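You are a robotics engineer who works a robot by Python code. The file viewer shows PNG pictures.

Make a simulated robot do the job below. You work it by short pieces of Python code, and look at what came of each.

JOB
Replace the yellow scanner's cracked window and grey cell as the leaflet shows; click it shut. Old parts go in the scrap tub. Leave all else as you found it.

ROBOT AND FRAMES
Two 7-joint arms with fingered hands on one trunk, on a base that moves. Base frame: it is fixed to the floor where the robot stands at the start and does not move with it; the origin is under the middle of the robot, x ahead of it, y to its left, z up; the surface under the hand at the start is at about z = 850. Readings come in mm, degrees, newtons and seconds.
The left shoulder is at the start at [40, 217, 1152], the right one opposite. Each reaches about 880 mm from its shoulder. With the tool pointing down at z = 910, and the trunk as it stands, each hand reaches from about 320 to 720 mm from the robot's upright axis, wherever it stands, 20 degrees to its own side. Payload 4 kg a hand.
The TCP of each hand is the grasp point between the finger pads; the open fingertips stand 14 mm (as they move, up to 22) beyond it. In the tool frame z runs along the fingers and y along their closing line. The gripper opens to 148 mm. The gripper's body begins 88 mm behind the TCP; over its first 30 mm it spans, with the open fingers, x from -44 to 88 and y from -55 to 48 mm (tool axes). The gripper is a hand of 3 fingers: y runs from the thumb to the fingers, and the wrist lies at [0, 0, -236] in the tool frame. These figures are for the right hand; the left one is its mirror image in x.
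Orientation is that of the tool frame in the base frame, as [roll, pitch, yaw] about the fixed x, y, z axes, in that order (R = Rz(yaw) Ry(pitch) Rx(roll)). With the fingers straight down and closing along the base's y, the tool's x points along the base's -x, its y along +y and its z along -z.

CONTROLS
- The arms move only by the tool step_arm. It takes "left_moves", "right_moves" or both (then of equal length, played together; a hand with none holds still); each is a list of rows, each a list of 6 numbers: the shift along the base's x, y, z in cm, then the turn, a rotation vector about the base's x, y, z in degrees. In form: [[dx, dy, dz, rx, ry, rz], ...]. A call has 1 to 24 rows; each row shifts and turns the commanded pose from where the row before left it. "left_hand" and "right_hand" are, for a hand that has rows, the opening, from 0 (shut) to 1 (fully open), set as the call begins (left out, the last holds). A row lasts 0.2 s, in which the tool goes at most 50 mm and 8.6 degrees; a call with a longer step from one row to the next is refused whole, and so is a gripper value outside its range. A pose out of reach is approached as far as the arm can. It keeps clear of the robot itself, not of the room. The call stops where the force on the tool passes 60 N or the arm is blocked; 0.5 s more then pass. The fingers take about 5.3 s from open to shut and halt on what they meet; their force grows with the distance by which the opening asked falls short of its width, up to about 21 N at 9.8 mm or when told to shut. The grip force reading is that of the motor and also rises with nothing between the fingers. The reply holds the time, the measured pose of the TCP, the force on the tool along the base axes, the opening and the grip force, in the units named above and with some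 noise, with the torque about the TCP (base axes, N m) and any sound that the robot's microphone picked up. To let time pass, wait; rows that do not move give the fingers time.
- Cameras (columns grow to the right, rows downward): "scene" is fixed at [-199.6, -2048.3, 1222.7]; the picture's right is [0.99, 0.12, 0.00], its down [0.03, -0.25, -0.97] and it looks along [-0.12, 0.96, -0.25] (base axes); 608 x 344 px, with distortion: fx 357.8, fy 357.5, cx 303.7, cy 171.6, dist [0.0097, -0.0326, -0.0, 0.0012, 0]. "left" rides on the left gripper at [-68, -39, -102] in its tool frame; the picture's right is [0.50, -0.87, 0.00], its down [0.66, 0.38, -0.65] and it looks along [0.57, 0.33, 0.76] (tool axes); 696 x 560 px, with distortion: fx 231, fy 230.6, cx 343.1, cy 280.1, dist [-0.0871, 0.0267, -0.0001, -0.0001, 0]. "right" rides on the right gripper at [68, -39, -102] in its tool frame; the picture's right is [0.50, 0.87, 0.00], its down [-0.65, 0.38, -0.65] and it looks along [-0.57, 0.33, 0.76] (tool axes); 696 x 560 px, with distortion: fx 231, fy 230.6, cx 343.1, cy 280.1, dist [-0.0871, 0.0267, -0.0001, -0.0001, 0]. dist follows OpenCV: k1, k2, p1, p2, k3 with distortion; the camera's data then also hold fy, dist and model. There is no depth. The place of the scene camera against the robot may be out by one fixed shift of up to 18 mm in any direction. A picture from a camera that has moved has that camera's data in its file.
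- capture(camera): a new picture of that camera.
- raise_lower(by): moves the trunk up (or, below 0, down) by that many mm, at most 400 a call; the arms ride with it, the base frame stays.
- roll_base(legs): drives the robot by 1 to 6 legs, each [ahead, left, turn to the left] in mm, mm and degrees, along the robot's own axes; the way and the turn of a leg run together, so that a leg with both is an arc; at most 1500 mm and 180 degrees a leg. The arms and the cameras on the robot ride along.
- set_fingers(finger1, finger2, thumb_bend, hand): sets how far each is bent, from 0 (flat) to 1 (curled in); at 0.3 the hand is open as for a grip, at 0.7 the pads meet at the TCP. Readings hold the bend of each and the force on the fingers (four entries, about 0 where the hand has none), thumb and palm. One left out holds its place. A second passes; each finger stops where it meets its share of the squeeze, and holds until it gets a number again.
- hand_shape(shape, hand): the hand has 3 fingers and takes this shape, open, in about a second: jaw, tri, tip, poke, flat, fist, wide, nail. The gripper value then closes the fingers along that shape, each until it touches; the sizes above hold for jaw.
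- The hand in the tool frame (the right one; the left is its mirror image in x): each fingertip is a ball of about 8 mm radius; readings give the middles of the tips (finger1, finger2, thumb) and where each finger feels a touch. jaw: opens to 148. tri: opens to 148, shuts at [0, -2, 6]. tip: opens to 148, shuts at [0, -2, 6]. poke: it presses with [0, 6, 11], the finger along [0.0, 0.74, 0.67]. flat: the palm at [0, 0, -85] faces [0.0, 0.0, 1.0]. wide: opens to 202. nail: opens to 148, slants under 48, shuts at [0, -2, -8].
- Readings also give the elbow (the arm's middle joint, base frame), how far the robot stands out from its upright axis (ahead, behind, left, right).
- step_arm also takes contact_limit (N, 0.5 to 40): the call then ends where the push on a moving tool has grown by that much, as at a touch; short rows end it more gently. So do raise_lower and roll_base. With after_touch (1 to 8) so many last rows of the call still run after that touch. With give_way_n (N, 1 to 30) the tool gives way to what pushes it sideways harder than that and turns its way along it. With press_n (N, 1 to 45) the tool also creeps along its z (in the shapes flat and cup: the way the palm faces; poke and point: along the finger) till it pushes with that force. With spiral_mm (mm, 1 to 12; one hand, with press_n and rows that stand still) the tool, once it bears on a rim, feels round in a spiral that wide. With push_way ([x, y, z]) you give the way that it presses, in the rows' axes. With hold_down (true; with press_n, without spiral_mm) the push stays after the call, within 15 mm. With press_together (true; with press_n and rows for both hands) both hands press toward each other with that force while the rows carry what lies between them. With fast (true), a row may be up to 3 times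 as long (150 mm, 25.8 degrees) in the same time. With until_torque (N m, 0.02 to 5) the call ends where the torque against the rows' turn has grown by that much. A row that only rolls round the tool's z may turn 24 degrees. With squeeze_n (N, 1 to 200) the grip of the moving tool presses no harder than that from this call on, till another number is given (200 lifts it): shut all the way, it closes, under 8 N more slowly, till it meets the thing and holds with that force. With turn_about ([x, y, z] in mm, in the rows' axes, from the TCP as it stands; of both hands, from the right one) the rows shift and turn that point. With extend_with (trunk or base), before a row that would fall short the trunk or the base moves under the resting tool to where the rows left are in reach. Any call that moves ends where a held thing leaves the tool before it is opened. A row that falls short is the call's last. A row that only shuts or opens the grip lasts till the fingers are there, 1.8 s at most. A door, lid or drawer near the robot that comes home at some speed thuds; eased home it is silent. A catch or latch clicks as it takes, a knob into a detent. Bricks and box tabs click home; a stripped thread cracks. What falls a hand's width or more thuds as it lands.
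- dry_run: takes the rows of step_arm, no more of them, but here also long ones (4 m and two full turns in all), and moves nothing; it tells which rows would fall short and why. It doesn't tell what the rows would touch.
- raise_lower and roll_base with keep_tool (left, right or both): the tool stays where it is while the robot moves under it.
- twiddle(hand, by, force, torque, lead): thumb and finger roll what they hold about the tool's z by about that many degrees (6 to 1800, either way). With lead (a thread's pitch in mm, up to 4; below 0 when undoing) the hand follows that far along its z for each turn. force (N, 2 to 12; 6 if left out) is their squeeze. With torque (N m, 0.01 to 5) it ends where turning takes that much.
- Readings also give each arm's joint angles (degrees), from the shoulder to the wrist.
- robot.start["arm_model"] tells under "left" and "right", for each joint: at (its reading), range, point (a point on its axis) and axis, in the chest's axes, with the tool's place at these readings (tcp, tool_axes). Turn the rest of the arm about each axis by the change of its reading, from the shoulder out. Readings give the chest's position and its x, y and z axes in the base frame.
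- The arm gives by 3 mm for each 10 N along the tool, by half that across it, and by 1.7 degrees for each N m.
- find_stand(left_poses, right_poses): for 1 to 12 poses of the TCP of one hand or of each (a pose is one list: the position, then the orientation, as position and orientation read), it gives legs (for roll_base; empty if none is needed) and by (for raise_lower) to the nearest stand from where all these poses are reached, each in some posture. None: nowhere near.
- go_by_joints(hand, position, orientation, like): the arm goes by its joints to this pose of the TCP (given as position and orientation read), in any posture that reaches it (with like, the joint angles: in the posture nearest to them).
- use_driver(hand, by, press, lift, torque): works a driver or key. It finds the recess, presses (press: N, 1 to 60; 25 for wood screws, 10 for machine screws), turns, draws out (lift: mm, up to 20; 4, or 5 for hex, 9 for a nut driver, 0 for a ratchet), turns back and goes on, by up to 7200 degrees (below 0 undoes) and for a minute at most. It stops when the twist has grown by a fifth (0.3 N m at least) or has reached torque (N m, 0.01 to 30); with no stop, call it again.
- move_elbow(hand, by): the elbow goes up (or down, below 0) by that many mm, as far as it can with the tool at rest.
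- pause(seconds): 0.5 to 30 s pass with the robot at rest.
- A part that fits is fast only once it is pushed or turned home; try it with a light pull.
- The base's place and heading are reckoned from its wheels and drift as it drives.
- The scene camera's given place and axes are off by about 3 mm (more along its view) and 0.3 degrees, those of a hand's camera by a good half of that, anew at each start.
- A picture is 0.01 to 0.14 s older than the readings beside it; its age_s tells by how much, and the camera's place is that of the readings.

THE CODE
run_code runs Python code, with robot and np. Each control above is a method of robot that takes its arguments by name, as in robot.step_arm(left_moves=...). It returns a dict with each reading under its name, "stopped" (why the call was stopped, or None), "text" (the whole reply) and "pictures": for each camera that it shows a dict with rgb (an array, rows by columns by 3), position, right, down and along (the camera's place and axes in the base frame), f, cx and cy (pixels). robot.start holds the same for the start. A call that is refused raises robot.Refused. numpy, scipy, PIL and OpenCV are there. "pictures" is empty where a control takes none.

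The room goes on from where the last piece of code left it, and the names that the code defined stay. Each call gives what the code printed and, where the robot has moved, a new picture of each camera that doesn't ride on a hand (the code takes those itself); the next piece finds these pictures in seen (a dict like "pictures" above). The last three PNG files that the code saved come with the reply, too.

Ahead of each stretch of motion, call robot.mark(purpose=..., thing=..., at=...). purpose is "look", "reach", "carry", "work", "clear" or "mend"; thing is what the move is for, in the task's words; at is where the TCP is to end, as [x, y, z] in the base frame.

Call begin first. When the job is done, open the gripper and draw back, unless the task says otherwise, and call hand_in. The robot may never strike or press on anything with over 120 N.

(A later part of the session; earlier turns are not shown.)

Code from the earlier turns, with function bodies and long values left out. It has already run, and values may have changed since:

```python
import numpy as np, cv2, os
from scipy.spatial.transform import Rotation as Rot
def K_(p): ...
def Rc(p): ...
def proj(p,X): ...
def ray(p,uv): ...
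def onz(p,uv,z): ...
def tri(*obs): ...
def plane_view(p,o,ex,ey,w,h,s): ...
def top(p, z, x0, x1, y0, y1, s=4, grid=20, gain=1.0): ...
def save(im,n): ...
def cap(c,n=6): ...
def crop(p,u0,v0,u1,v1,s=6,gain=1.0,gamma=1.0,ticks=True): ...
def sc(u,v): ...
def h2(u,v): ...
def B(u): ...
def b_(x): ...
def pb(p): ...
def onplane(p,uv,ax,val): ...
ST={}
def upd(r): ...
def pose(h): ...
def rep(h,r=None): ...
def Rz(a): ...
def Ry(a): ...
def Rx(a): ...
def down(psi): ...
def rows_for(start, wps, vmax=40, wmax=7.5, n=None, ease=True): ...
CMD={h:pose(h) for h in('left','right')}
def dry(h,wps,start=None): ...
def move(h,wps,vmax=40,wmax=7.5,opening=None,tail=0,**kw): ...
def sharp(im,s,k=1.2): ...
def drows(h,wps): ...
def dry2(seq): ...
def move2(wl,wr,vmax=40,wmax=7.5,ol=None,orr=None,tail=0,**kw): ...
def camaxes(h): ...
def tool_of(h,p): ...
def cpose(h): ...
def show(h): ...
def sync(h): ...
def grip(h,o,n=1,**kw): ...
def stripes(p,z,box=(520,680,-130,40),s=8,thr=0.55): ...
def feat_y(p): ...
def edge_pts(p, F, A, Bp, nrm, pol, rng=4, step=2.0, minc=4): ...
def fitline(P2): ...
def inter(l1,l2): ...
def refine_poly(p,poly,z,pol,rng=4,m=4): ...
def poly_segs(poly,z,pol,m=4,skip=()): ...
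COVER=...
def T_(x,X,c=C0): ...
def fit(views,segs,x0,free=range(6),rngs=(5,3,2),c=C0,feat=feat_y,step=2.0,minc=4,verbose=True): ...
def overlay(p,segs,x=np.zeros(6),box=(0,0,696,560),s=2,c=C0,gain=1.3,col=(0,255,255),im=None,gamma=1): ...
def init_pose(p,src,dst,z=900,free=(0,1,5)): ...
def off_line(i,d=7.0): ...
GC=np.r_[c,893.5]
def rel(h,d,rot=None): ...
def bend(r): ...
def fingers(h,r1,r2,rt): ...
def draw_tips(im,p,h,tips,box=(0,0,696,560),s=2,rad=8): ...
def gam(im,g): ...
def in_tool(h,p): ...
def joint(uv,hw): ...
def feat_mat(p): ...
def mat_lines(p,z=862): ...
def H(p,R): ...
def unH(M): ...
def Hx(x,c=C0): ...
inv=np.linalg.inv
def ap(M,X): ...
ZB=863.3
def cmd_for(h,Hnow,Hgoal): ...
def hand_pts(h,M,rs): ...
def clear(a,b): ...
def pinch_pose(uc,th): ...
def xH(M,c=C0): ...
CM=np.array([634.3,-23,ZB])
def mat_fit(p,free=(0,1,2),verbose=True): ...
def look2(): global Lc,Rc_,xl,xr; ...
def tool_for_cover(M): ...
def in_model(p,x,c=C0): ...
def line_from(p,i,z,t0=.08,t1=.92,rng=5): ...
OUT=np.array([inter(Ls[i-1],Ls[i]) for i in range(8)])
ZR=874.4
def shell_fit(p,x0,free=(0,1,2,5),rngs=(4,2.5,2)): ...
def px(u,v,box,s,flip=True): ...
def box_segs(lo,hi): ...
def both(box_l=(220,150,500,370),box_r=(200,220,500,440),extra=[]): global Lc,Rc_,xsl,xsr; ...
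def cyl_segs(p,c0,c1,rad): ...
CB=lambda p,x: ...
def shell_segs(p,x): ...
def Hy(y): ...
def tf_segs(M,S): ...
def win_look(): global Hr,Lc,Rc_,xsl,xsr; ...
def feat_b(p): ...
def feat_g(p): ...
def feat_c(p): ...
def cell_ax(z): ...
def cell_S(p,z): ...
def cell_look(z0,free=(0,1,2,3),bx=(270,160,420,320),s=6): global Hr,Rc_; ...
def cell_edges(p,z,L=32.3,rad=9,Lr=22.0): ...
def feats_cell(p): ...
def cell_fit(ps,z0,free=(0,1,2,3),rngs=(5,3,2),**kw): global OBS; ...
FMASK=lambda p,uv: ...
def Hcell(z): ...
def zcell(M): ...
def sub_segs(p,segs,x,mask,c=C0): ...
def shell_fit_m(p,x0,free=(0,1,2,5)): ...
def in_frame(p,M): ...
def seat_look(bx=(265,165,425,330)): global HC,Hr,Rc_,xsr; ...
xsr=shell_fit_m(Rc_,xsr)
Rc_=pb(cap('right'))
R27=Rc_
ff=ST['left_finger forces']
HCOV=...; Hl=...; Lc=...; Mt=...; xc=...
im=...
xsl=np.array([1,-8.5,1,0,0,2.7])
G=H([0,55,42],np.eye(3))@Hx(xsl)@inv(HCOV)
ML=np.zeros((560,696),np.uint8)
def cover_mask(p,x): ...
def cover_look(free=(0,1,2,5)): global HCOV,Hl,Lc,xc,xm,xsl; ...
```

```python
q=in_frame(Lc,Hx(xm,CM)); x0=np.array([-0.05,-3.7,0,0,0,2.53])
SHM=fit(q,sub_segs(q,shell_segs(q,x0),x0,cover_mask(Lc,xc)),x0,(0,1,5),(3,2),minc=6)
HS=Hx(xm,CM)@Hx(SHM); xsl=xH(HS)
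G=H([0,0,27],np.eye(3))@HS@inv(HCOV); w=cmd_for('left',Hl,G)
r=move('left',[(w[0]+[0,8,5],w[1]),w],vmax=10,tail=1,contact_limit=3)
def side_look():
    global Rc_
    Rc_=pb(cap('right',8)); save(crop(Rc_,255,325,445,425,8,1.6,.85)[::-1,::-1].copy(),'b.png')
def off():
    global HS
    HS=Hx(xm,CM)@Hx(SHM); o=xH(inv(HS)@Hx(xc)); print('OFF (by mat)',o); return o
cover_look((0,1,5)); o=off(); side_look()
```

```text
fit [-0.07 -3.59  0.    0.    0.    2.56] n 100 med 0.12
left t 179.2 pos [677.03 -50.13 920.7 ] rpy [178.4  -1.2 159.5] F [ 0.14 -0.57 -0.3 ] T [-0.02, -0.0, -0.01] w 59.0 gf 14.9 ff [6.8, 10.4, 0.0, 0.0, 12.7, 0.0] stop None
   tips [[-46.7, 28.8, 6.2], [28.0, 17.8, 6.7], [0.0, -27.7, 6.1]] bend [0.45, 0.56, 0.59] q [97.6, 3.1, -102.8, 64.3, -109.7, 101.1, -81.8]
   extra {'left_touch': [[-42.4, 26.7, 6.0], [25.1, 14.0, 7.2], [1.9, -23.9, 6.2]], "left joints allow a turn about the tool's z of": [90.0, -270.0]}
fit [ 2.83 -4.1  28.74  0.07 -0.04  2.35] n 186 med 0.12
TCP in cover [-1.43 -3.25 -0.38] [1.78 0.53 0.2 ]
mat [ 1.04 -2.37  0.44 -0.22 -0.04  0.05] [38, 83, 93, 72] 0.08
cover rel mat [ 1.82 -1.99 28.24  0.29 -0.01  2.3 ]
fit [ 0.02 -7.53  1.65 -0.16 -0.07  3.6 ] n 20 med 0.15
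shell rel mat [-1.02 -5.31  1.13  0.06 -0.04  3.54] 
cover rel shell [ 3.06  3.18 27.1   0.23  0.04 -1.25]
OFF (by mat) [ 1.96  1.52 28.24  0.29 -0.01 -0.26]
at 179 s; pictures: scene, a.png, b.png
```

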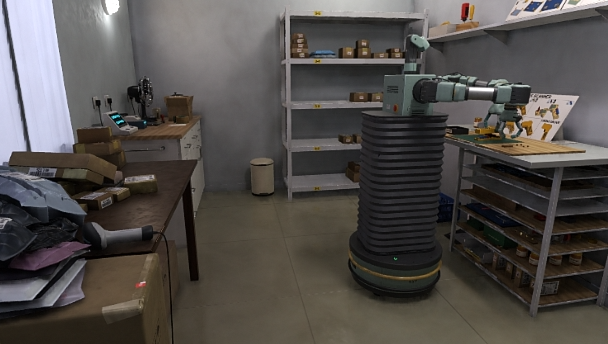

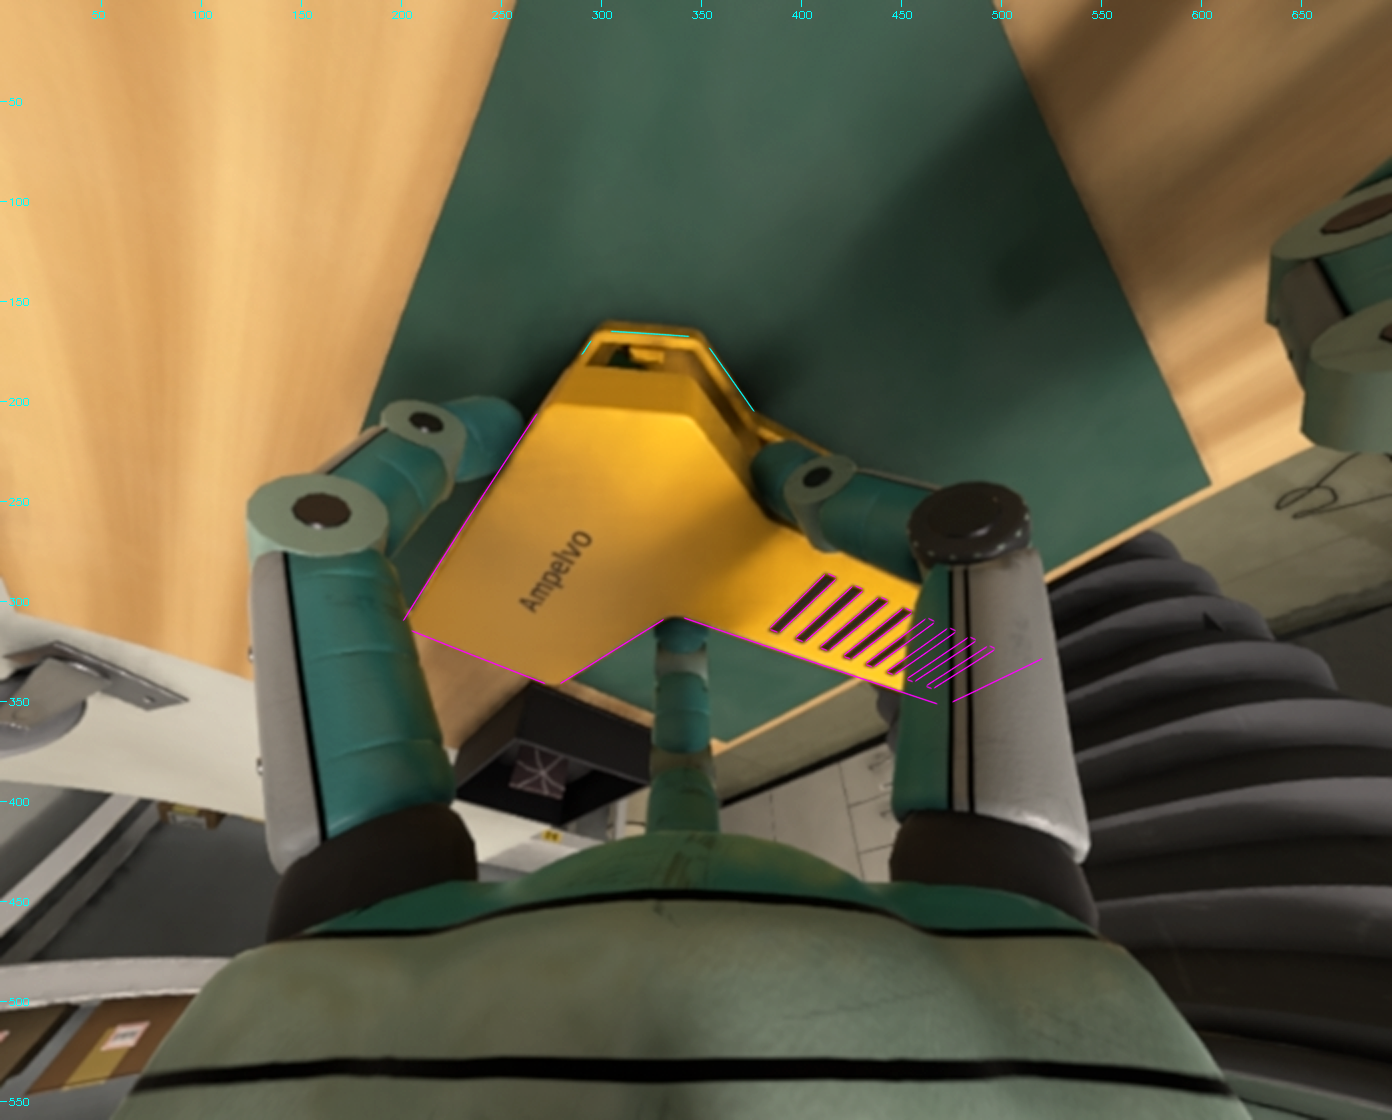

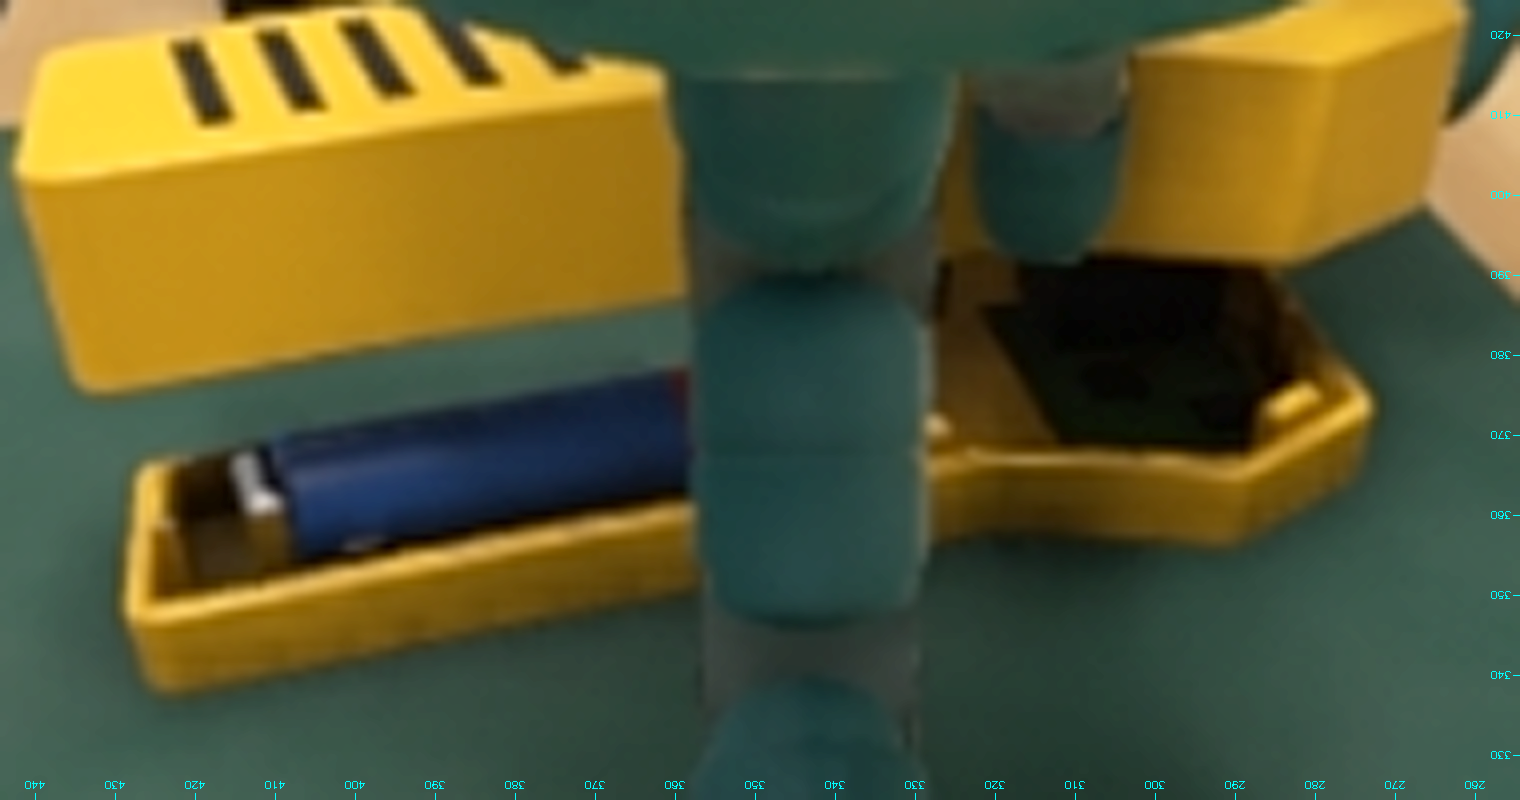

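```python
G=H([0,0,9],np.eye(3))@HS@inv(HCOV); w=cmd_for('left',Hl,G)
r=move('left',[(w[0]+[0,0,14],w[1]),w],vmax=3.5,tail=1,contact_limit=2.5)
xsl=xH(HS); cover_look(None); o=off()
MR=np.zeros((560,696),np.uint8); MR[285:,322:363]=1; MR[413:,:]=1
xsr=fit(R27,sub_segs(R27,[s for i,s in enumerate(shell_segs(R27,xsr)) if i!=1],xsr,MR),xsr,(0,1,2),(5,3,2),minc=5)
def wall_segs(z0,z1):
    S=poly_segs(OUT,z0,0,1)+poly_segs(OUT,z1,0,1); return S
def side_look(o=None):
    global Rc_
    Rc_=pb(cap('right',8)); q=dict(R27); q['rgb']=Rc_['rgb']; bx=(255,325,445,425)
    a=crop(q,*bx,8,1.6,.85); b=overlay(q,wall_segs(ZB,ZR),xsr,bx,8,gain=1.5)
    if o is not None: b=overlay(q,wall_segs(ZR,900),xH(Hx(xsr)@Hx(o)),bx,8,im=b,col=(255,0,255))
    save(np.vstack([b,a])[::-1,::-1].copy(),'b.png')
side_look(o)
```

```text
left t 180.8 pos [674.71 -49.84 903.6 ] rpy [178.9  -1.1 160. ] F [0.12 0.07 0.  ] T [0.0, -0.02, 0.0] w 59.0 gf 15.4 ff [6.8, 10.3, 0.1, 0.1, 12.8, 0.1] stop None
   tips [[-46.7, 28.8, 6.2], [28.0, 17.8, 6.7], [0.0, -27.7, 6.1]] bend [0.45, 0.56, 0.59] q [95.6, 3.2, -102.8, 64.7, -110.3, 99.2, -80.0]
   extra {'left_touch': [[-42.1, 27.4, 6.0], [24.8, 13.8, 6.7], [2.2, -23.6, 6.1]], "left joints allow a turn about the tool's z of": [90.0, -270.0]}
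fit [ 1.19 -5.26 10.7  -0.16  0.07  2.76] n 186 med 0.1
TCP in cover [-1.28 -3.33 -0.28] [1.69 0.56 0.23]
mat [ 0.87 -1.49  1.8  -0.11 -0.1   0.02] [77, 97, 90, 65] 0.08
cover rel mat [ 0.39 -3.86  8.86 -0.05  0.16  2.74]
OFF (by mat) [ 0.44 -0.29  8.86 -0.05  0.16  0.18]
fit [ 1.75 -4.6   1.23  0.    0.    2.66] n 90 med 0.13
at 181 s; pictures: scene, a.png, b.png
```

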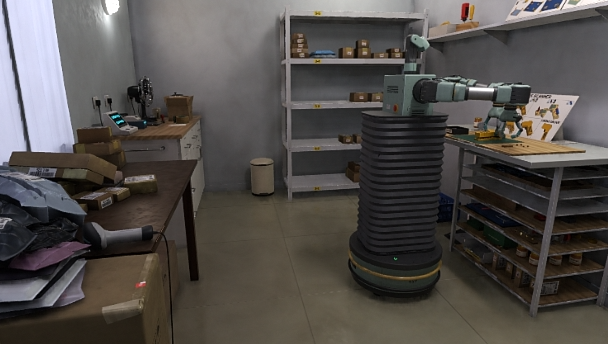

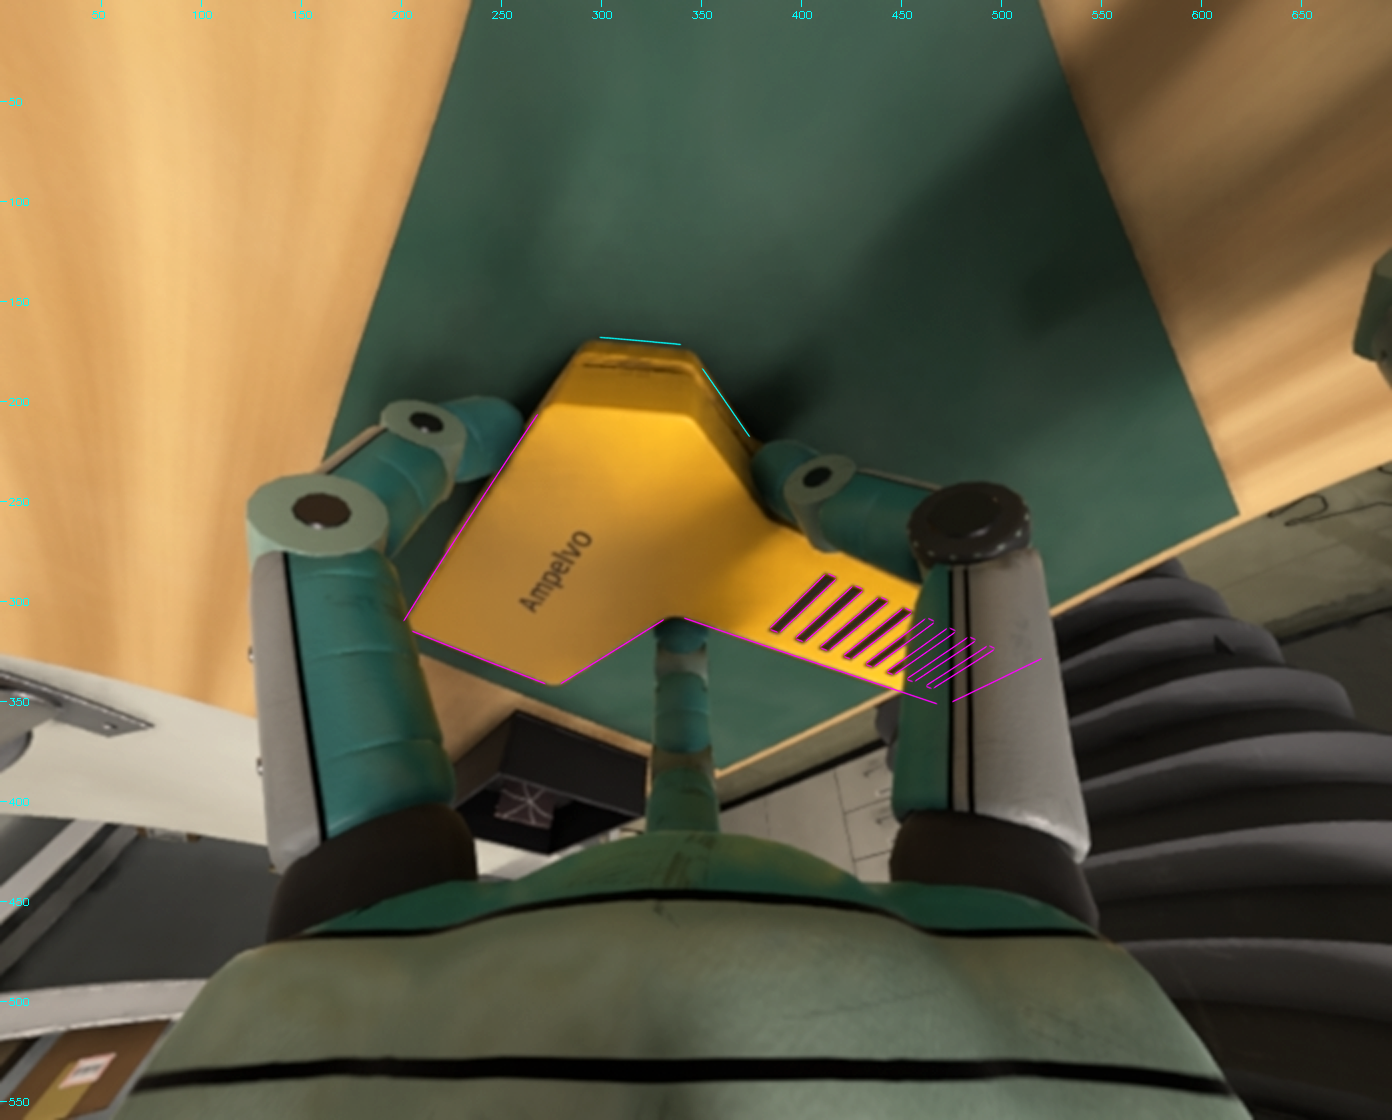

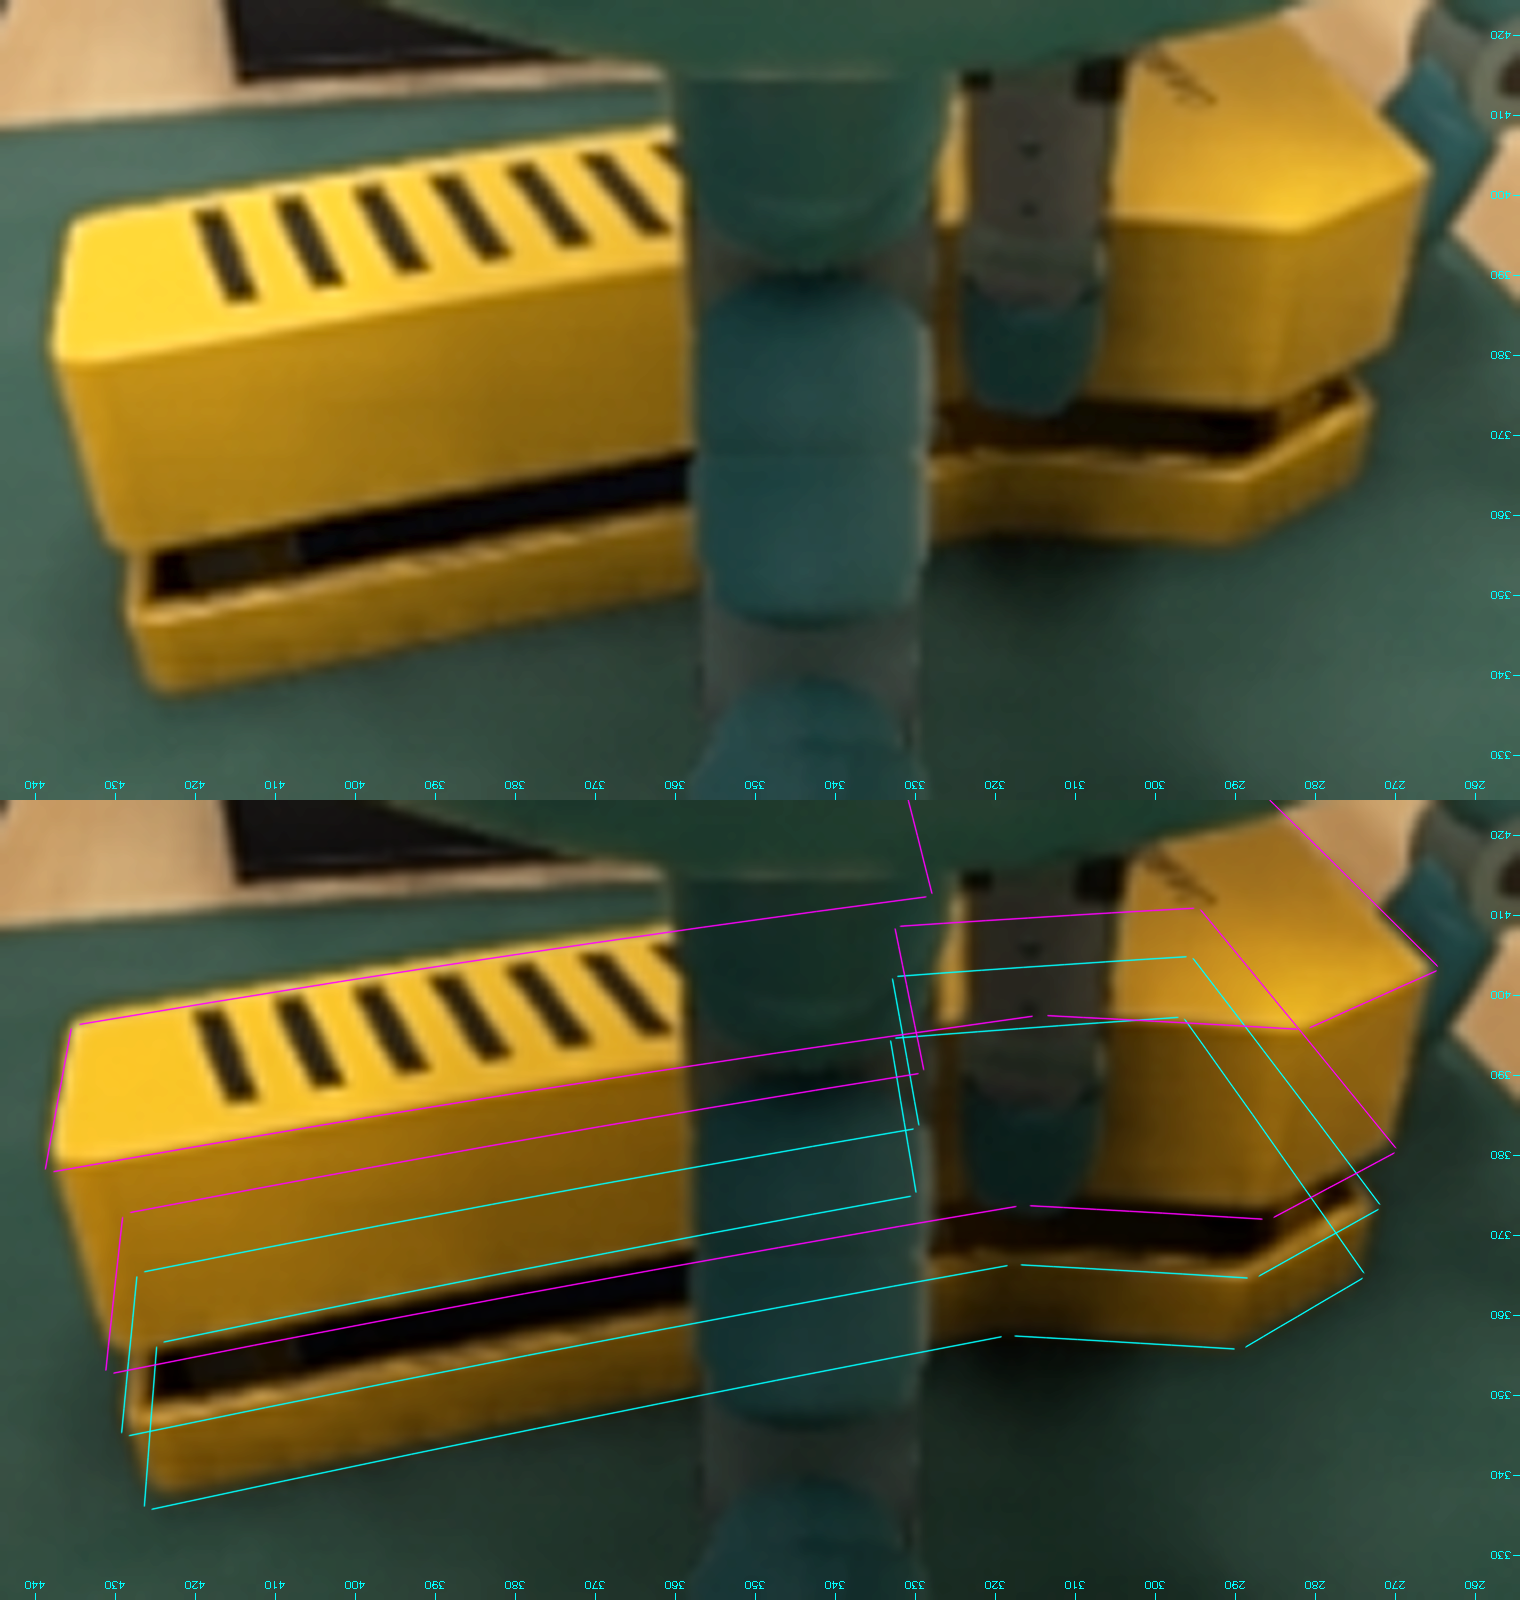

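```python
r=move('left',[rel('left',[-0.3,0.2,-12])],vmax=2,tail=2,contact_limit=4)
xsl=xH(HS); cover_look(None); o=off(); side_look(o)
```

```text
left t 182.6 pos [675.09 -51.32 896.8 ] rpy [178.9  -1.2 160. ] F [0.39 0.93 0.2 ] T [-0.02, -0.04, -0.03] w 59.0 gf 14.9 ff [7.0, 10.5, 0.0, 0.1, 12.8, 0.1] stop stopped in row 6 (left hand): the force on the tool changed by as much as was asked; the commanded pose now lies on the row's line, as far along as the tool got
   tips [[-46.7, 28.8, 6.2], [28.0, 17.8, 6.7], [0.0, -27.7, 6.1]] bend [0.45, 0.56, 0.59] q [95.0, 3.0, -103.0, 64.6, -110.5, 98.7, -79.7]
   extra {'left_touch': [[-42.3, 27.0, 5.4], [25.2, 14.3, 6.8], [2.4, -23.9, 5.9]], "left joints allow a turn about the tool's z of": [90.0, -270.0], 'stopped in row 6 (left hand)': "the force on the tool changed by as much as was asked; the commanded pose now lies on the row's line, as far along as the tool got"}
fit [ 1.24 -5.16  4.18 -0.36  0.02  2.85] n 186 med 0.11
TCP in cover [-1.52 -3.52 -0.55] [1.89 0.57 0.25]
mat [ 1.29 -0.35  1.12 -0.14 -0.18  0.16] [75, 100, 91, 65] 0.08
cover rel mat [ 0.02 -4.93  3.   -0.21  0.19  2.69]
OFF (by mat) [ 0.03 -1.34  3.   -0.21  0.19  0.13]
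at 183 s; pictures: scene, a.png, b.png
```

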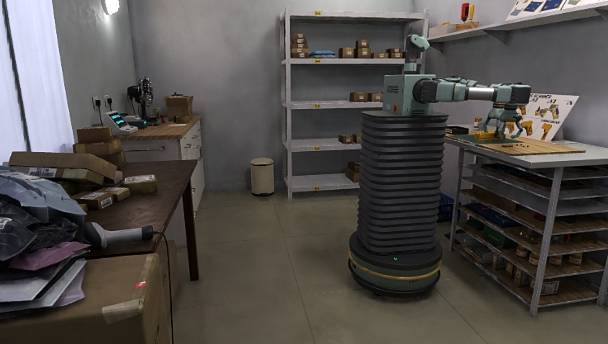

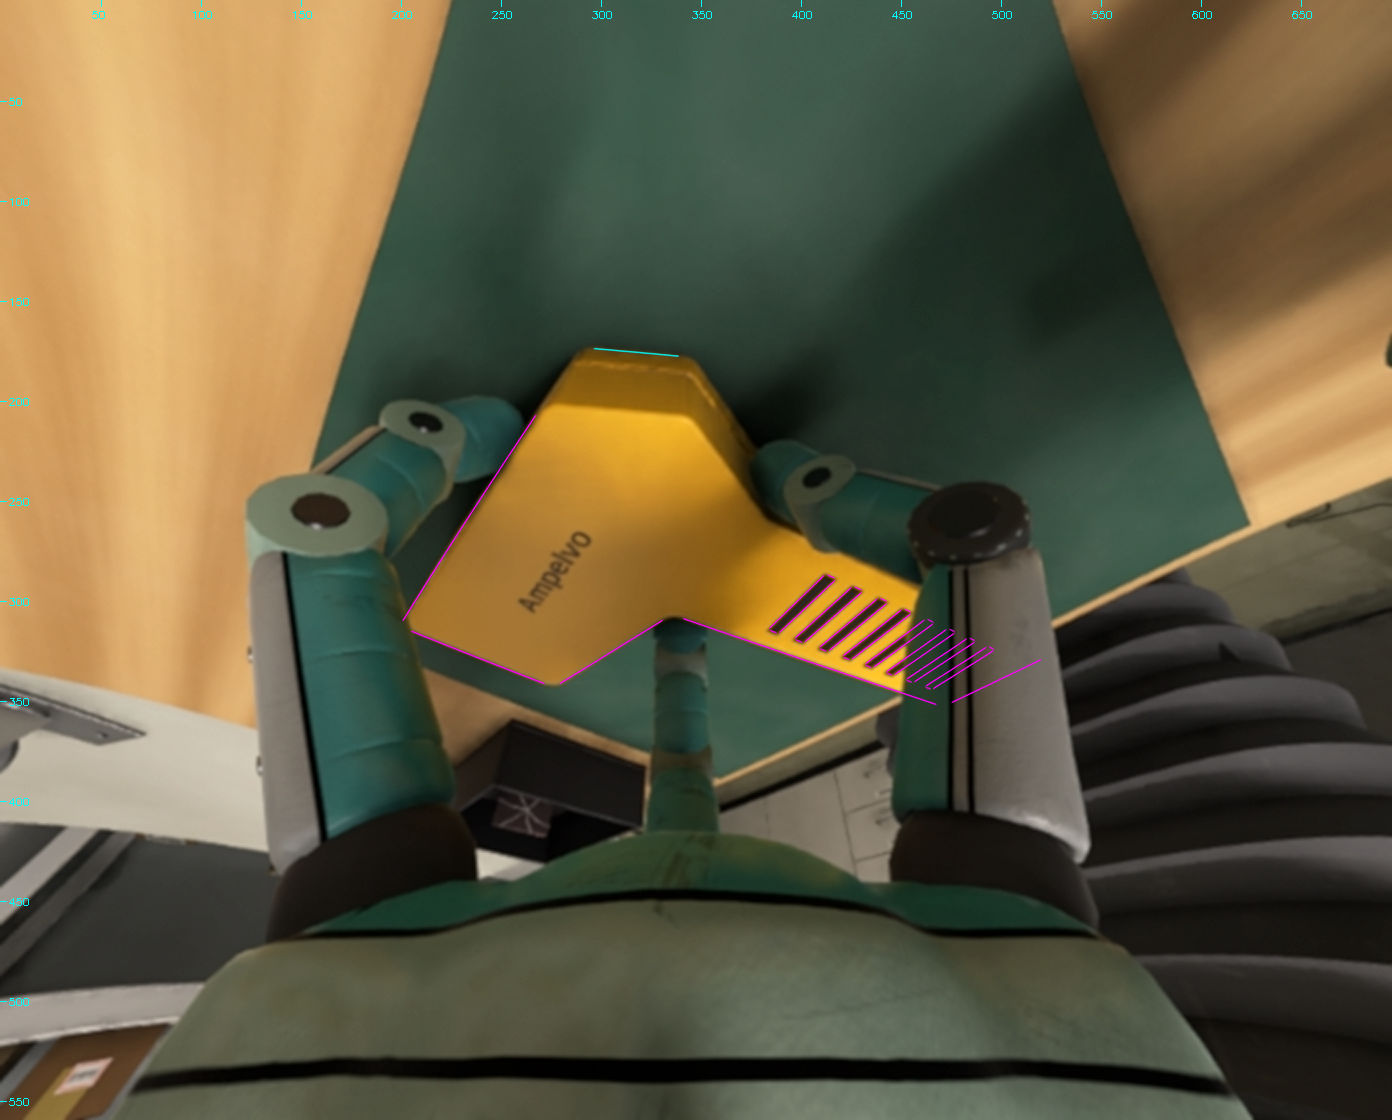

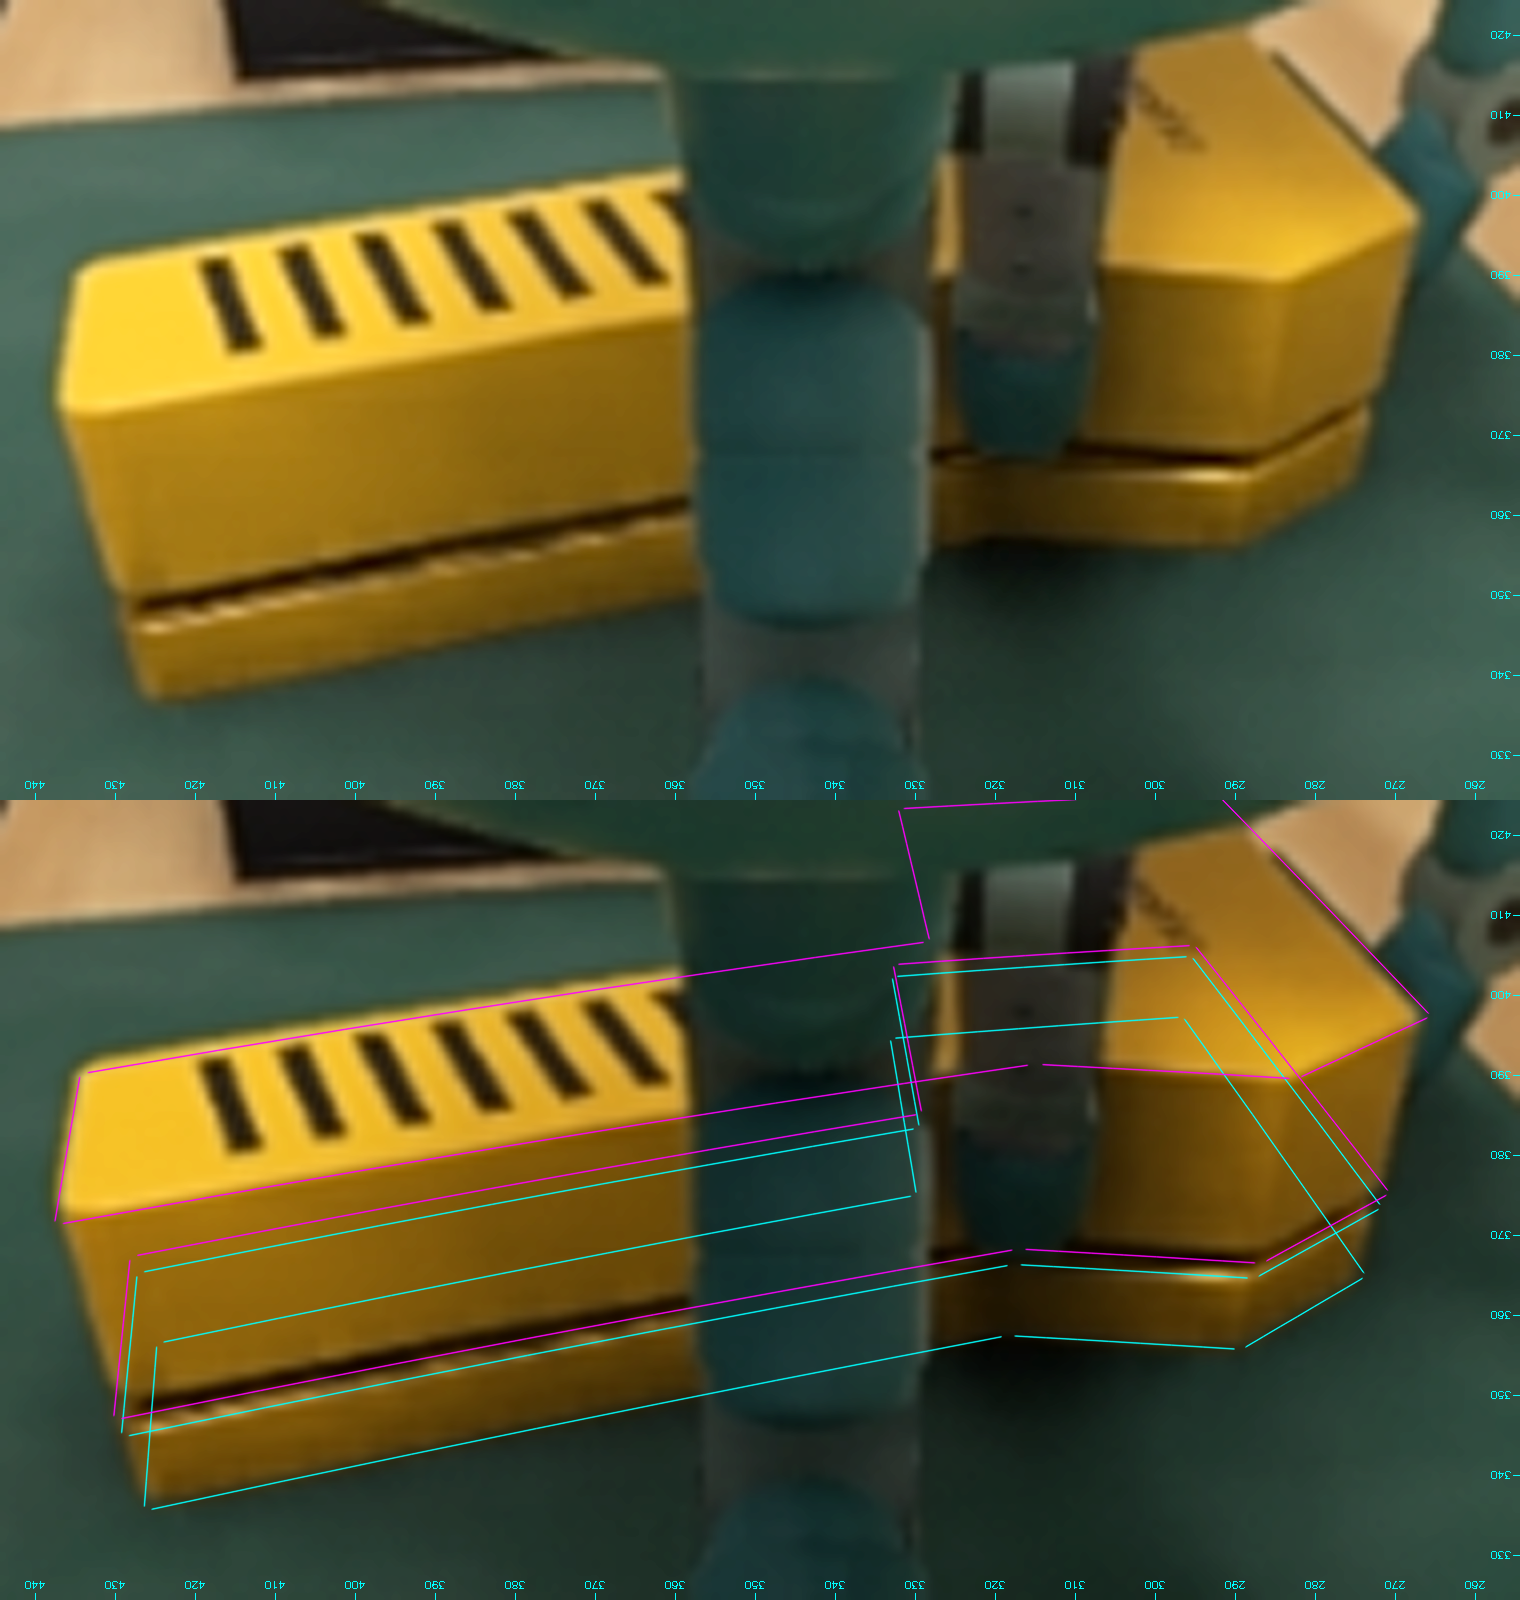

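```python
robot.mark(purpose='work',thing="scanner's cover",at=B(CMD['left'][0]-[0,0,3]).tolist())
r=upd(robot.step_arm(left_moves=[[0]*6]*6,press_n=14)); rep('left',r); CMD['left']=pose('left')
xsl=xH(HS); cover_look(None); o=off(); side_look(o)
```

```text
left t 183.9 pos [672.51 -51.58 892.3 ] rpy [178.7  -0.8 160. ] F [-0.16  0.15 14.1 ] T [0.01, -0.02, -0.01] w 58.7 gf 17.0 ff [7.4, 11.4, 0.1, 0.0, 14.2, 0.0] stop None
   tips [[-47.0, 29.0, 5.0], [28.0, 17.8, 6.7], [-0.3, -27.4, 5.2]] bend [0.45, 0.56, 0.59] q [94.5, 3.0, -103.1, 64.5, -110.8, 98.0, -79.3]
   extra {'left_mean force': [0.04, -0.04, 9.31], 'left_touch': [[-41.3, 27.1, 4.8], [24.7, 14.1, 5.4], [2.5, -22.9, 5.4]], 'right_mean force': [0.04, -0.15, -0.27], "left joints allow a turn about the tool's z of": [90.0, -270.0], 'heard': 'snap'}
fit [ 0.5  -6.58  1.98 -0.47 -0.19  2.96] n 188 med 0.12
TCP in cover [-1.79 -3.75 -2.1 ] [1.94 0.5  0.05]
mat [ 0.83 -1.78  1.77 -0.11 -0.1   0.04] [72, 102, 90, 64] 0.09
cover rel mat [-0.28 -4.87  0.17 -0.36 -0.1   2.93]
OFF (by mat) [-0.27 -1.27  0.17 -0.36 -0.1   0.37]
at 184 s; pictures: scene, a.png, b.png
```

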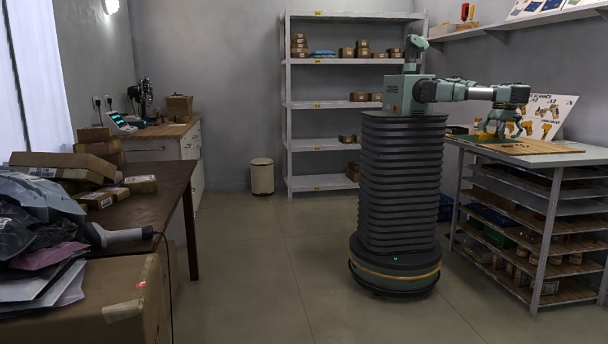

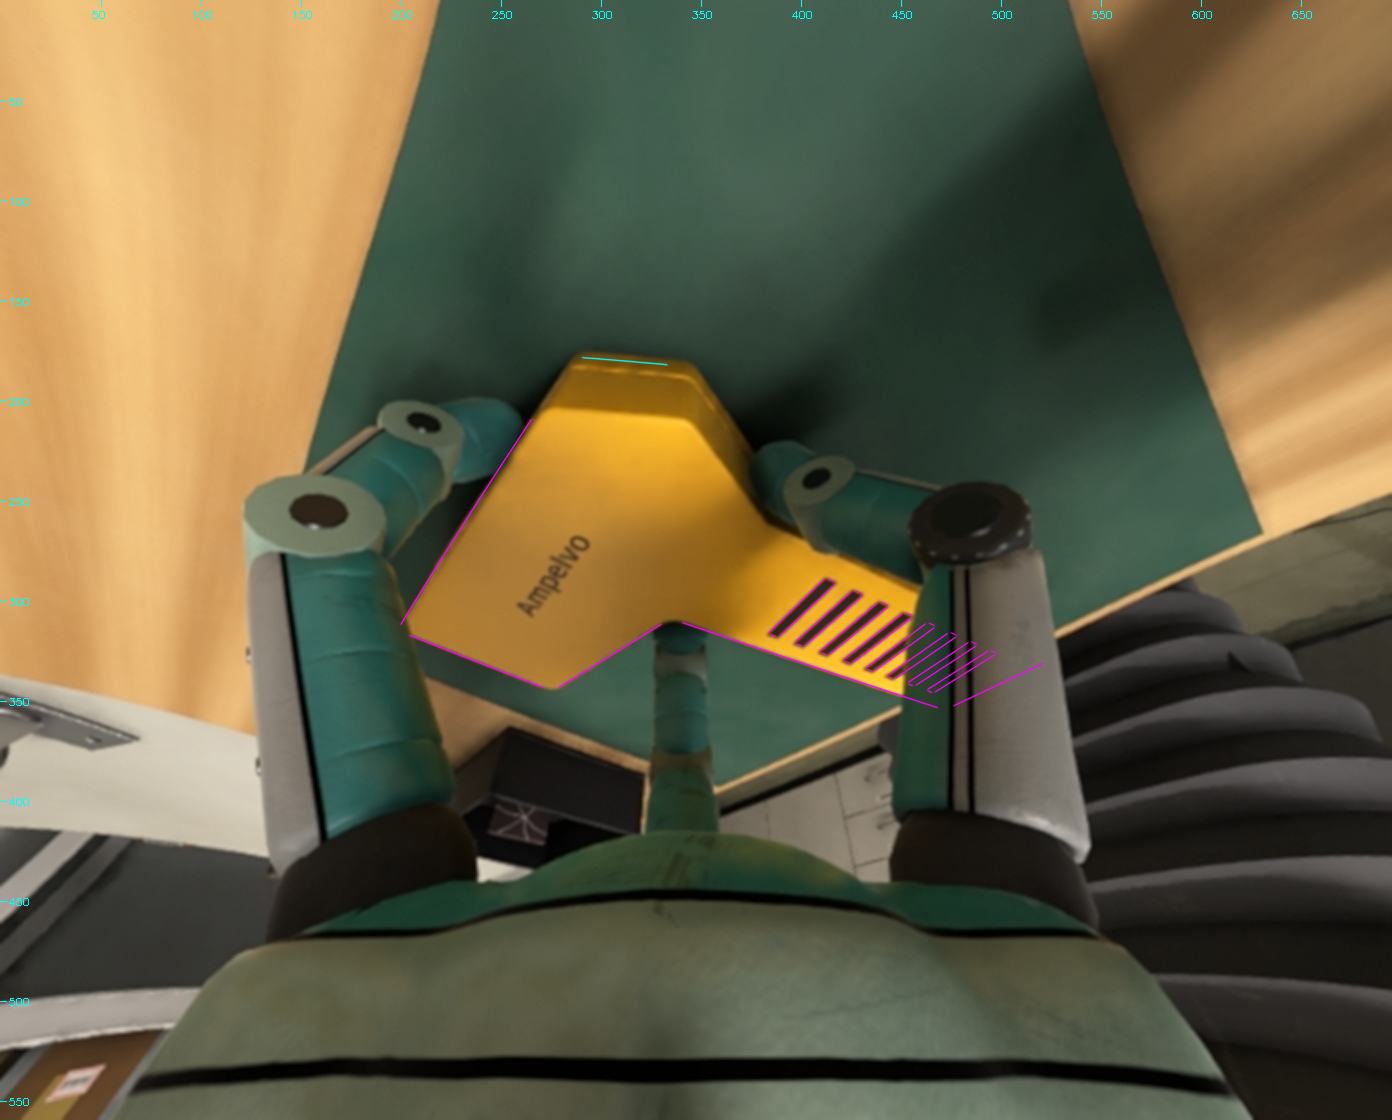

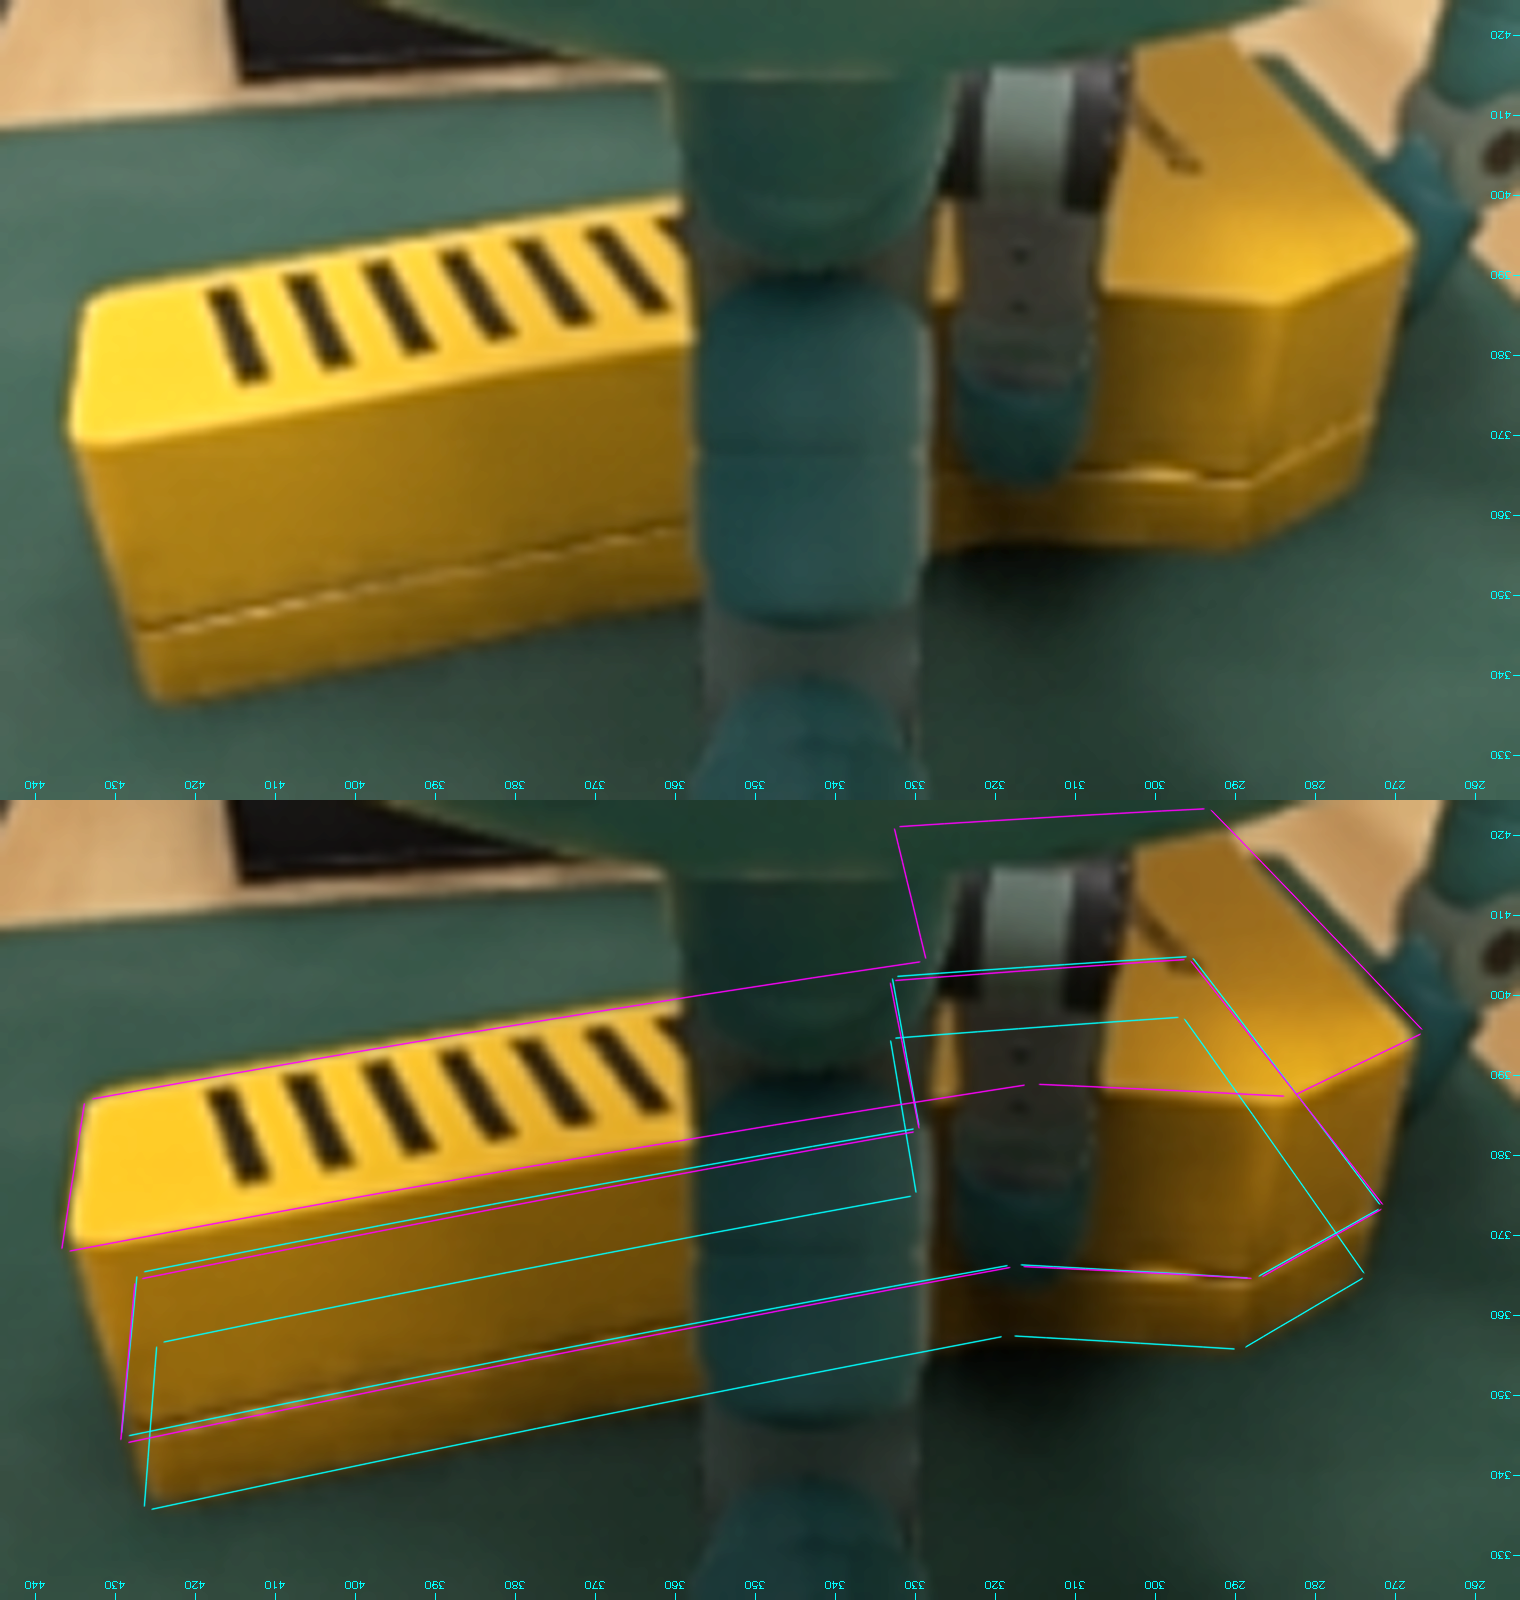

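```python
robot.mark(purpose='work',thing="scanner's cover",at=B(CMD['left'][0]+[0,0,8]).tolist())
r=move('left',[rel('left',[0,0,12])],vmax=3,tail=3)
cover_look(None); o=off(); side_look(None)
```

```text
left t 185.6 pos [673.3  -50.35 896.1 ] rpy [179.  -1. 160.] F [ 1.57  0.36 -1.  ] T [-0.02, -0.07, 0.0] w 58.7 gf 14.9 ff [7.0, 9.7, 0.0, 0.0, 12.5, 0.1] stop None
   tips [[-47.0, 29.0, 5.0], [28.0, 17.8, 6.7], [-0.5, -28.0, 5.8]] bend [0.45, 0.56, 0.59] q [95.1, 3.3, -103.1, 65.1, -110.3, 98.4, -79.3]
   extra {'left_mean force': [-0.19, 0.07, -1.59], 'left_touch': [[-41.1, 26.6, 5.3], [25.3, 14.3, 6.8], [1.8, -23.5, 6.3]], 'right_mean force': [-0.13, -0.2, 0.23], "left joints allow a turn about the tool's z of": [90.0, -270.0]}
fit [ 2.21 -5.26  5.92 -1.07 -0.32  3.43] n 184 med 0.14
TCP in cover [-1.86 -3.65 -1.23] [ 2.58  0.93 -0.29]
mat [ 2.41 -1.67  2.48 -0.09 -0.04  0.15] [75, 101, 91, 66] 0.09
cover rel mat [-0.21 -3.67  3.41 -0.97 -0.28  3.29]
OFF (by mat) [-0.14 -0.07  3.41 -0.97 -0.28  0.73]
at 186 s; pictures: scene, a.png, b.png
```

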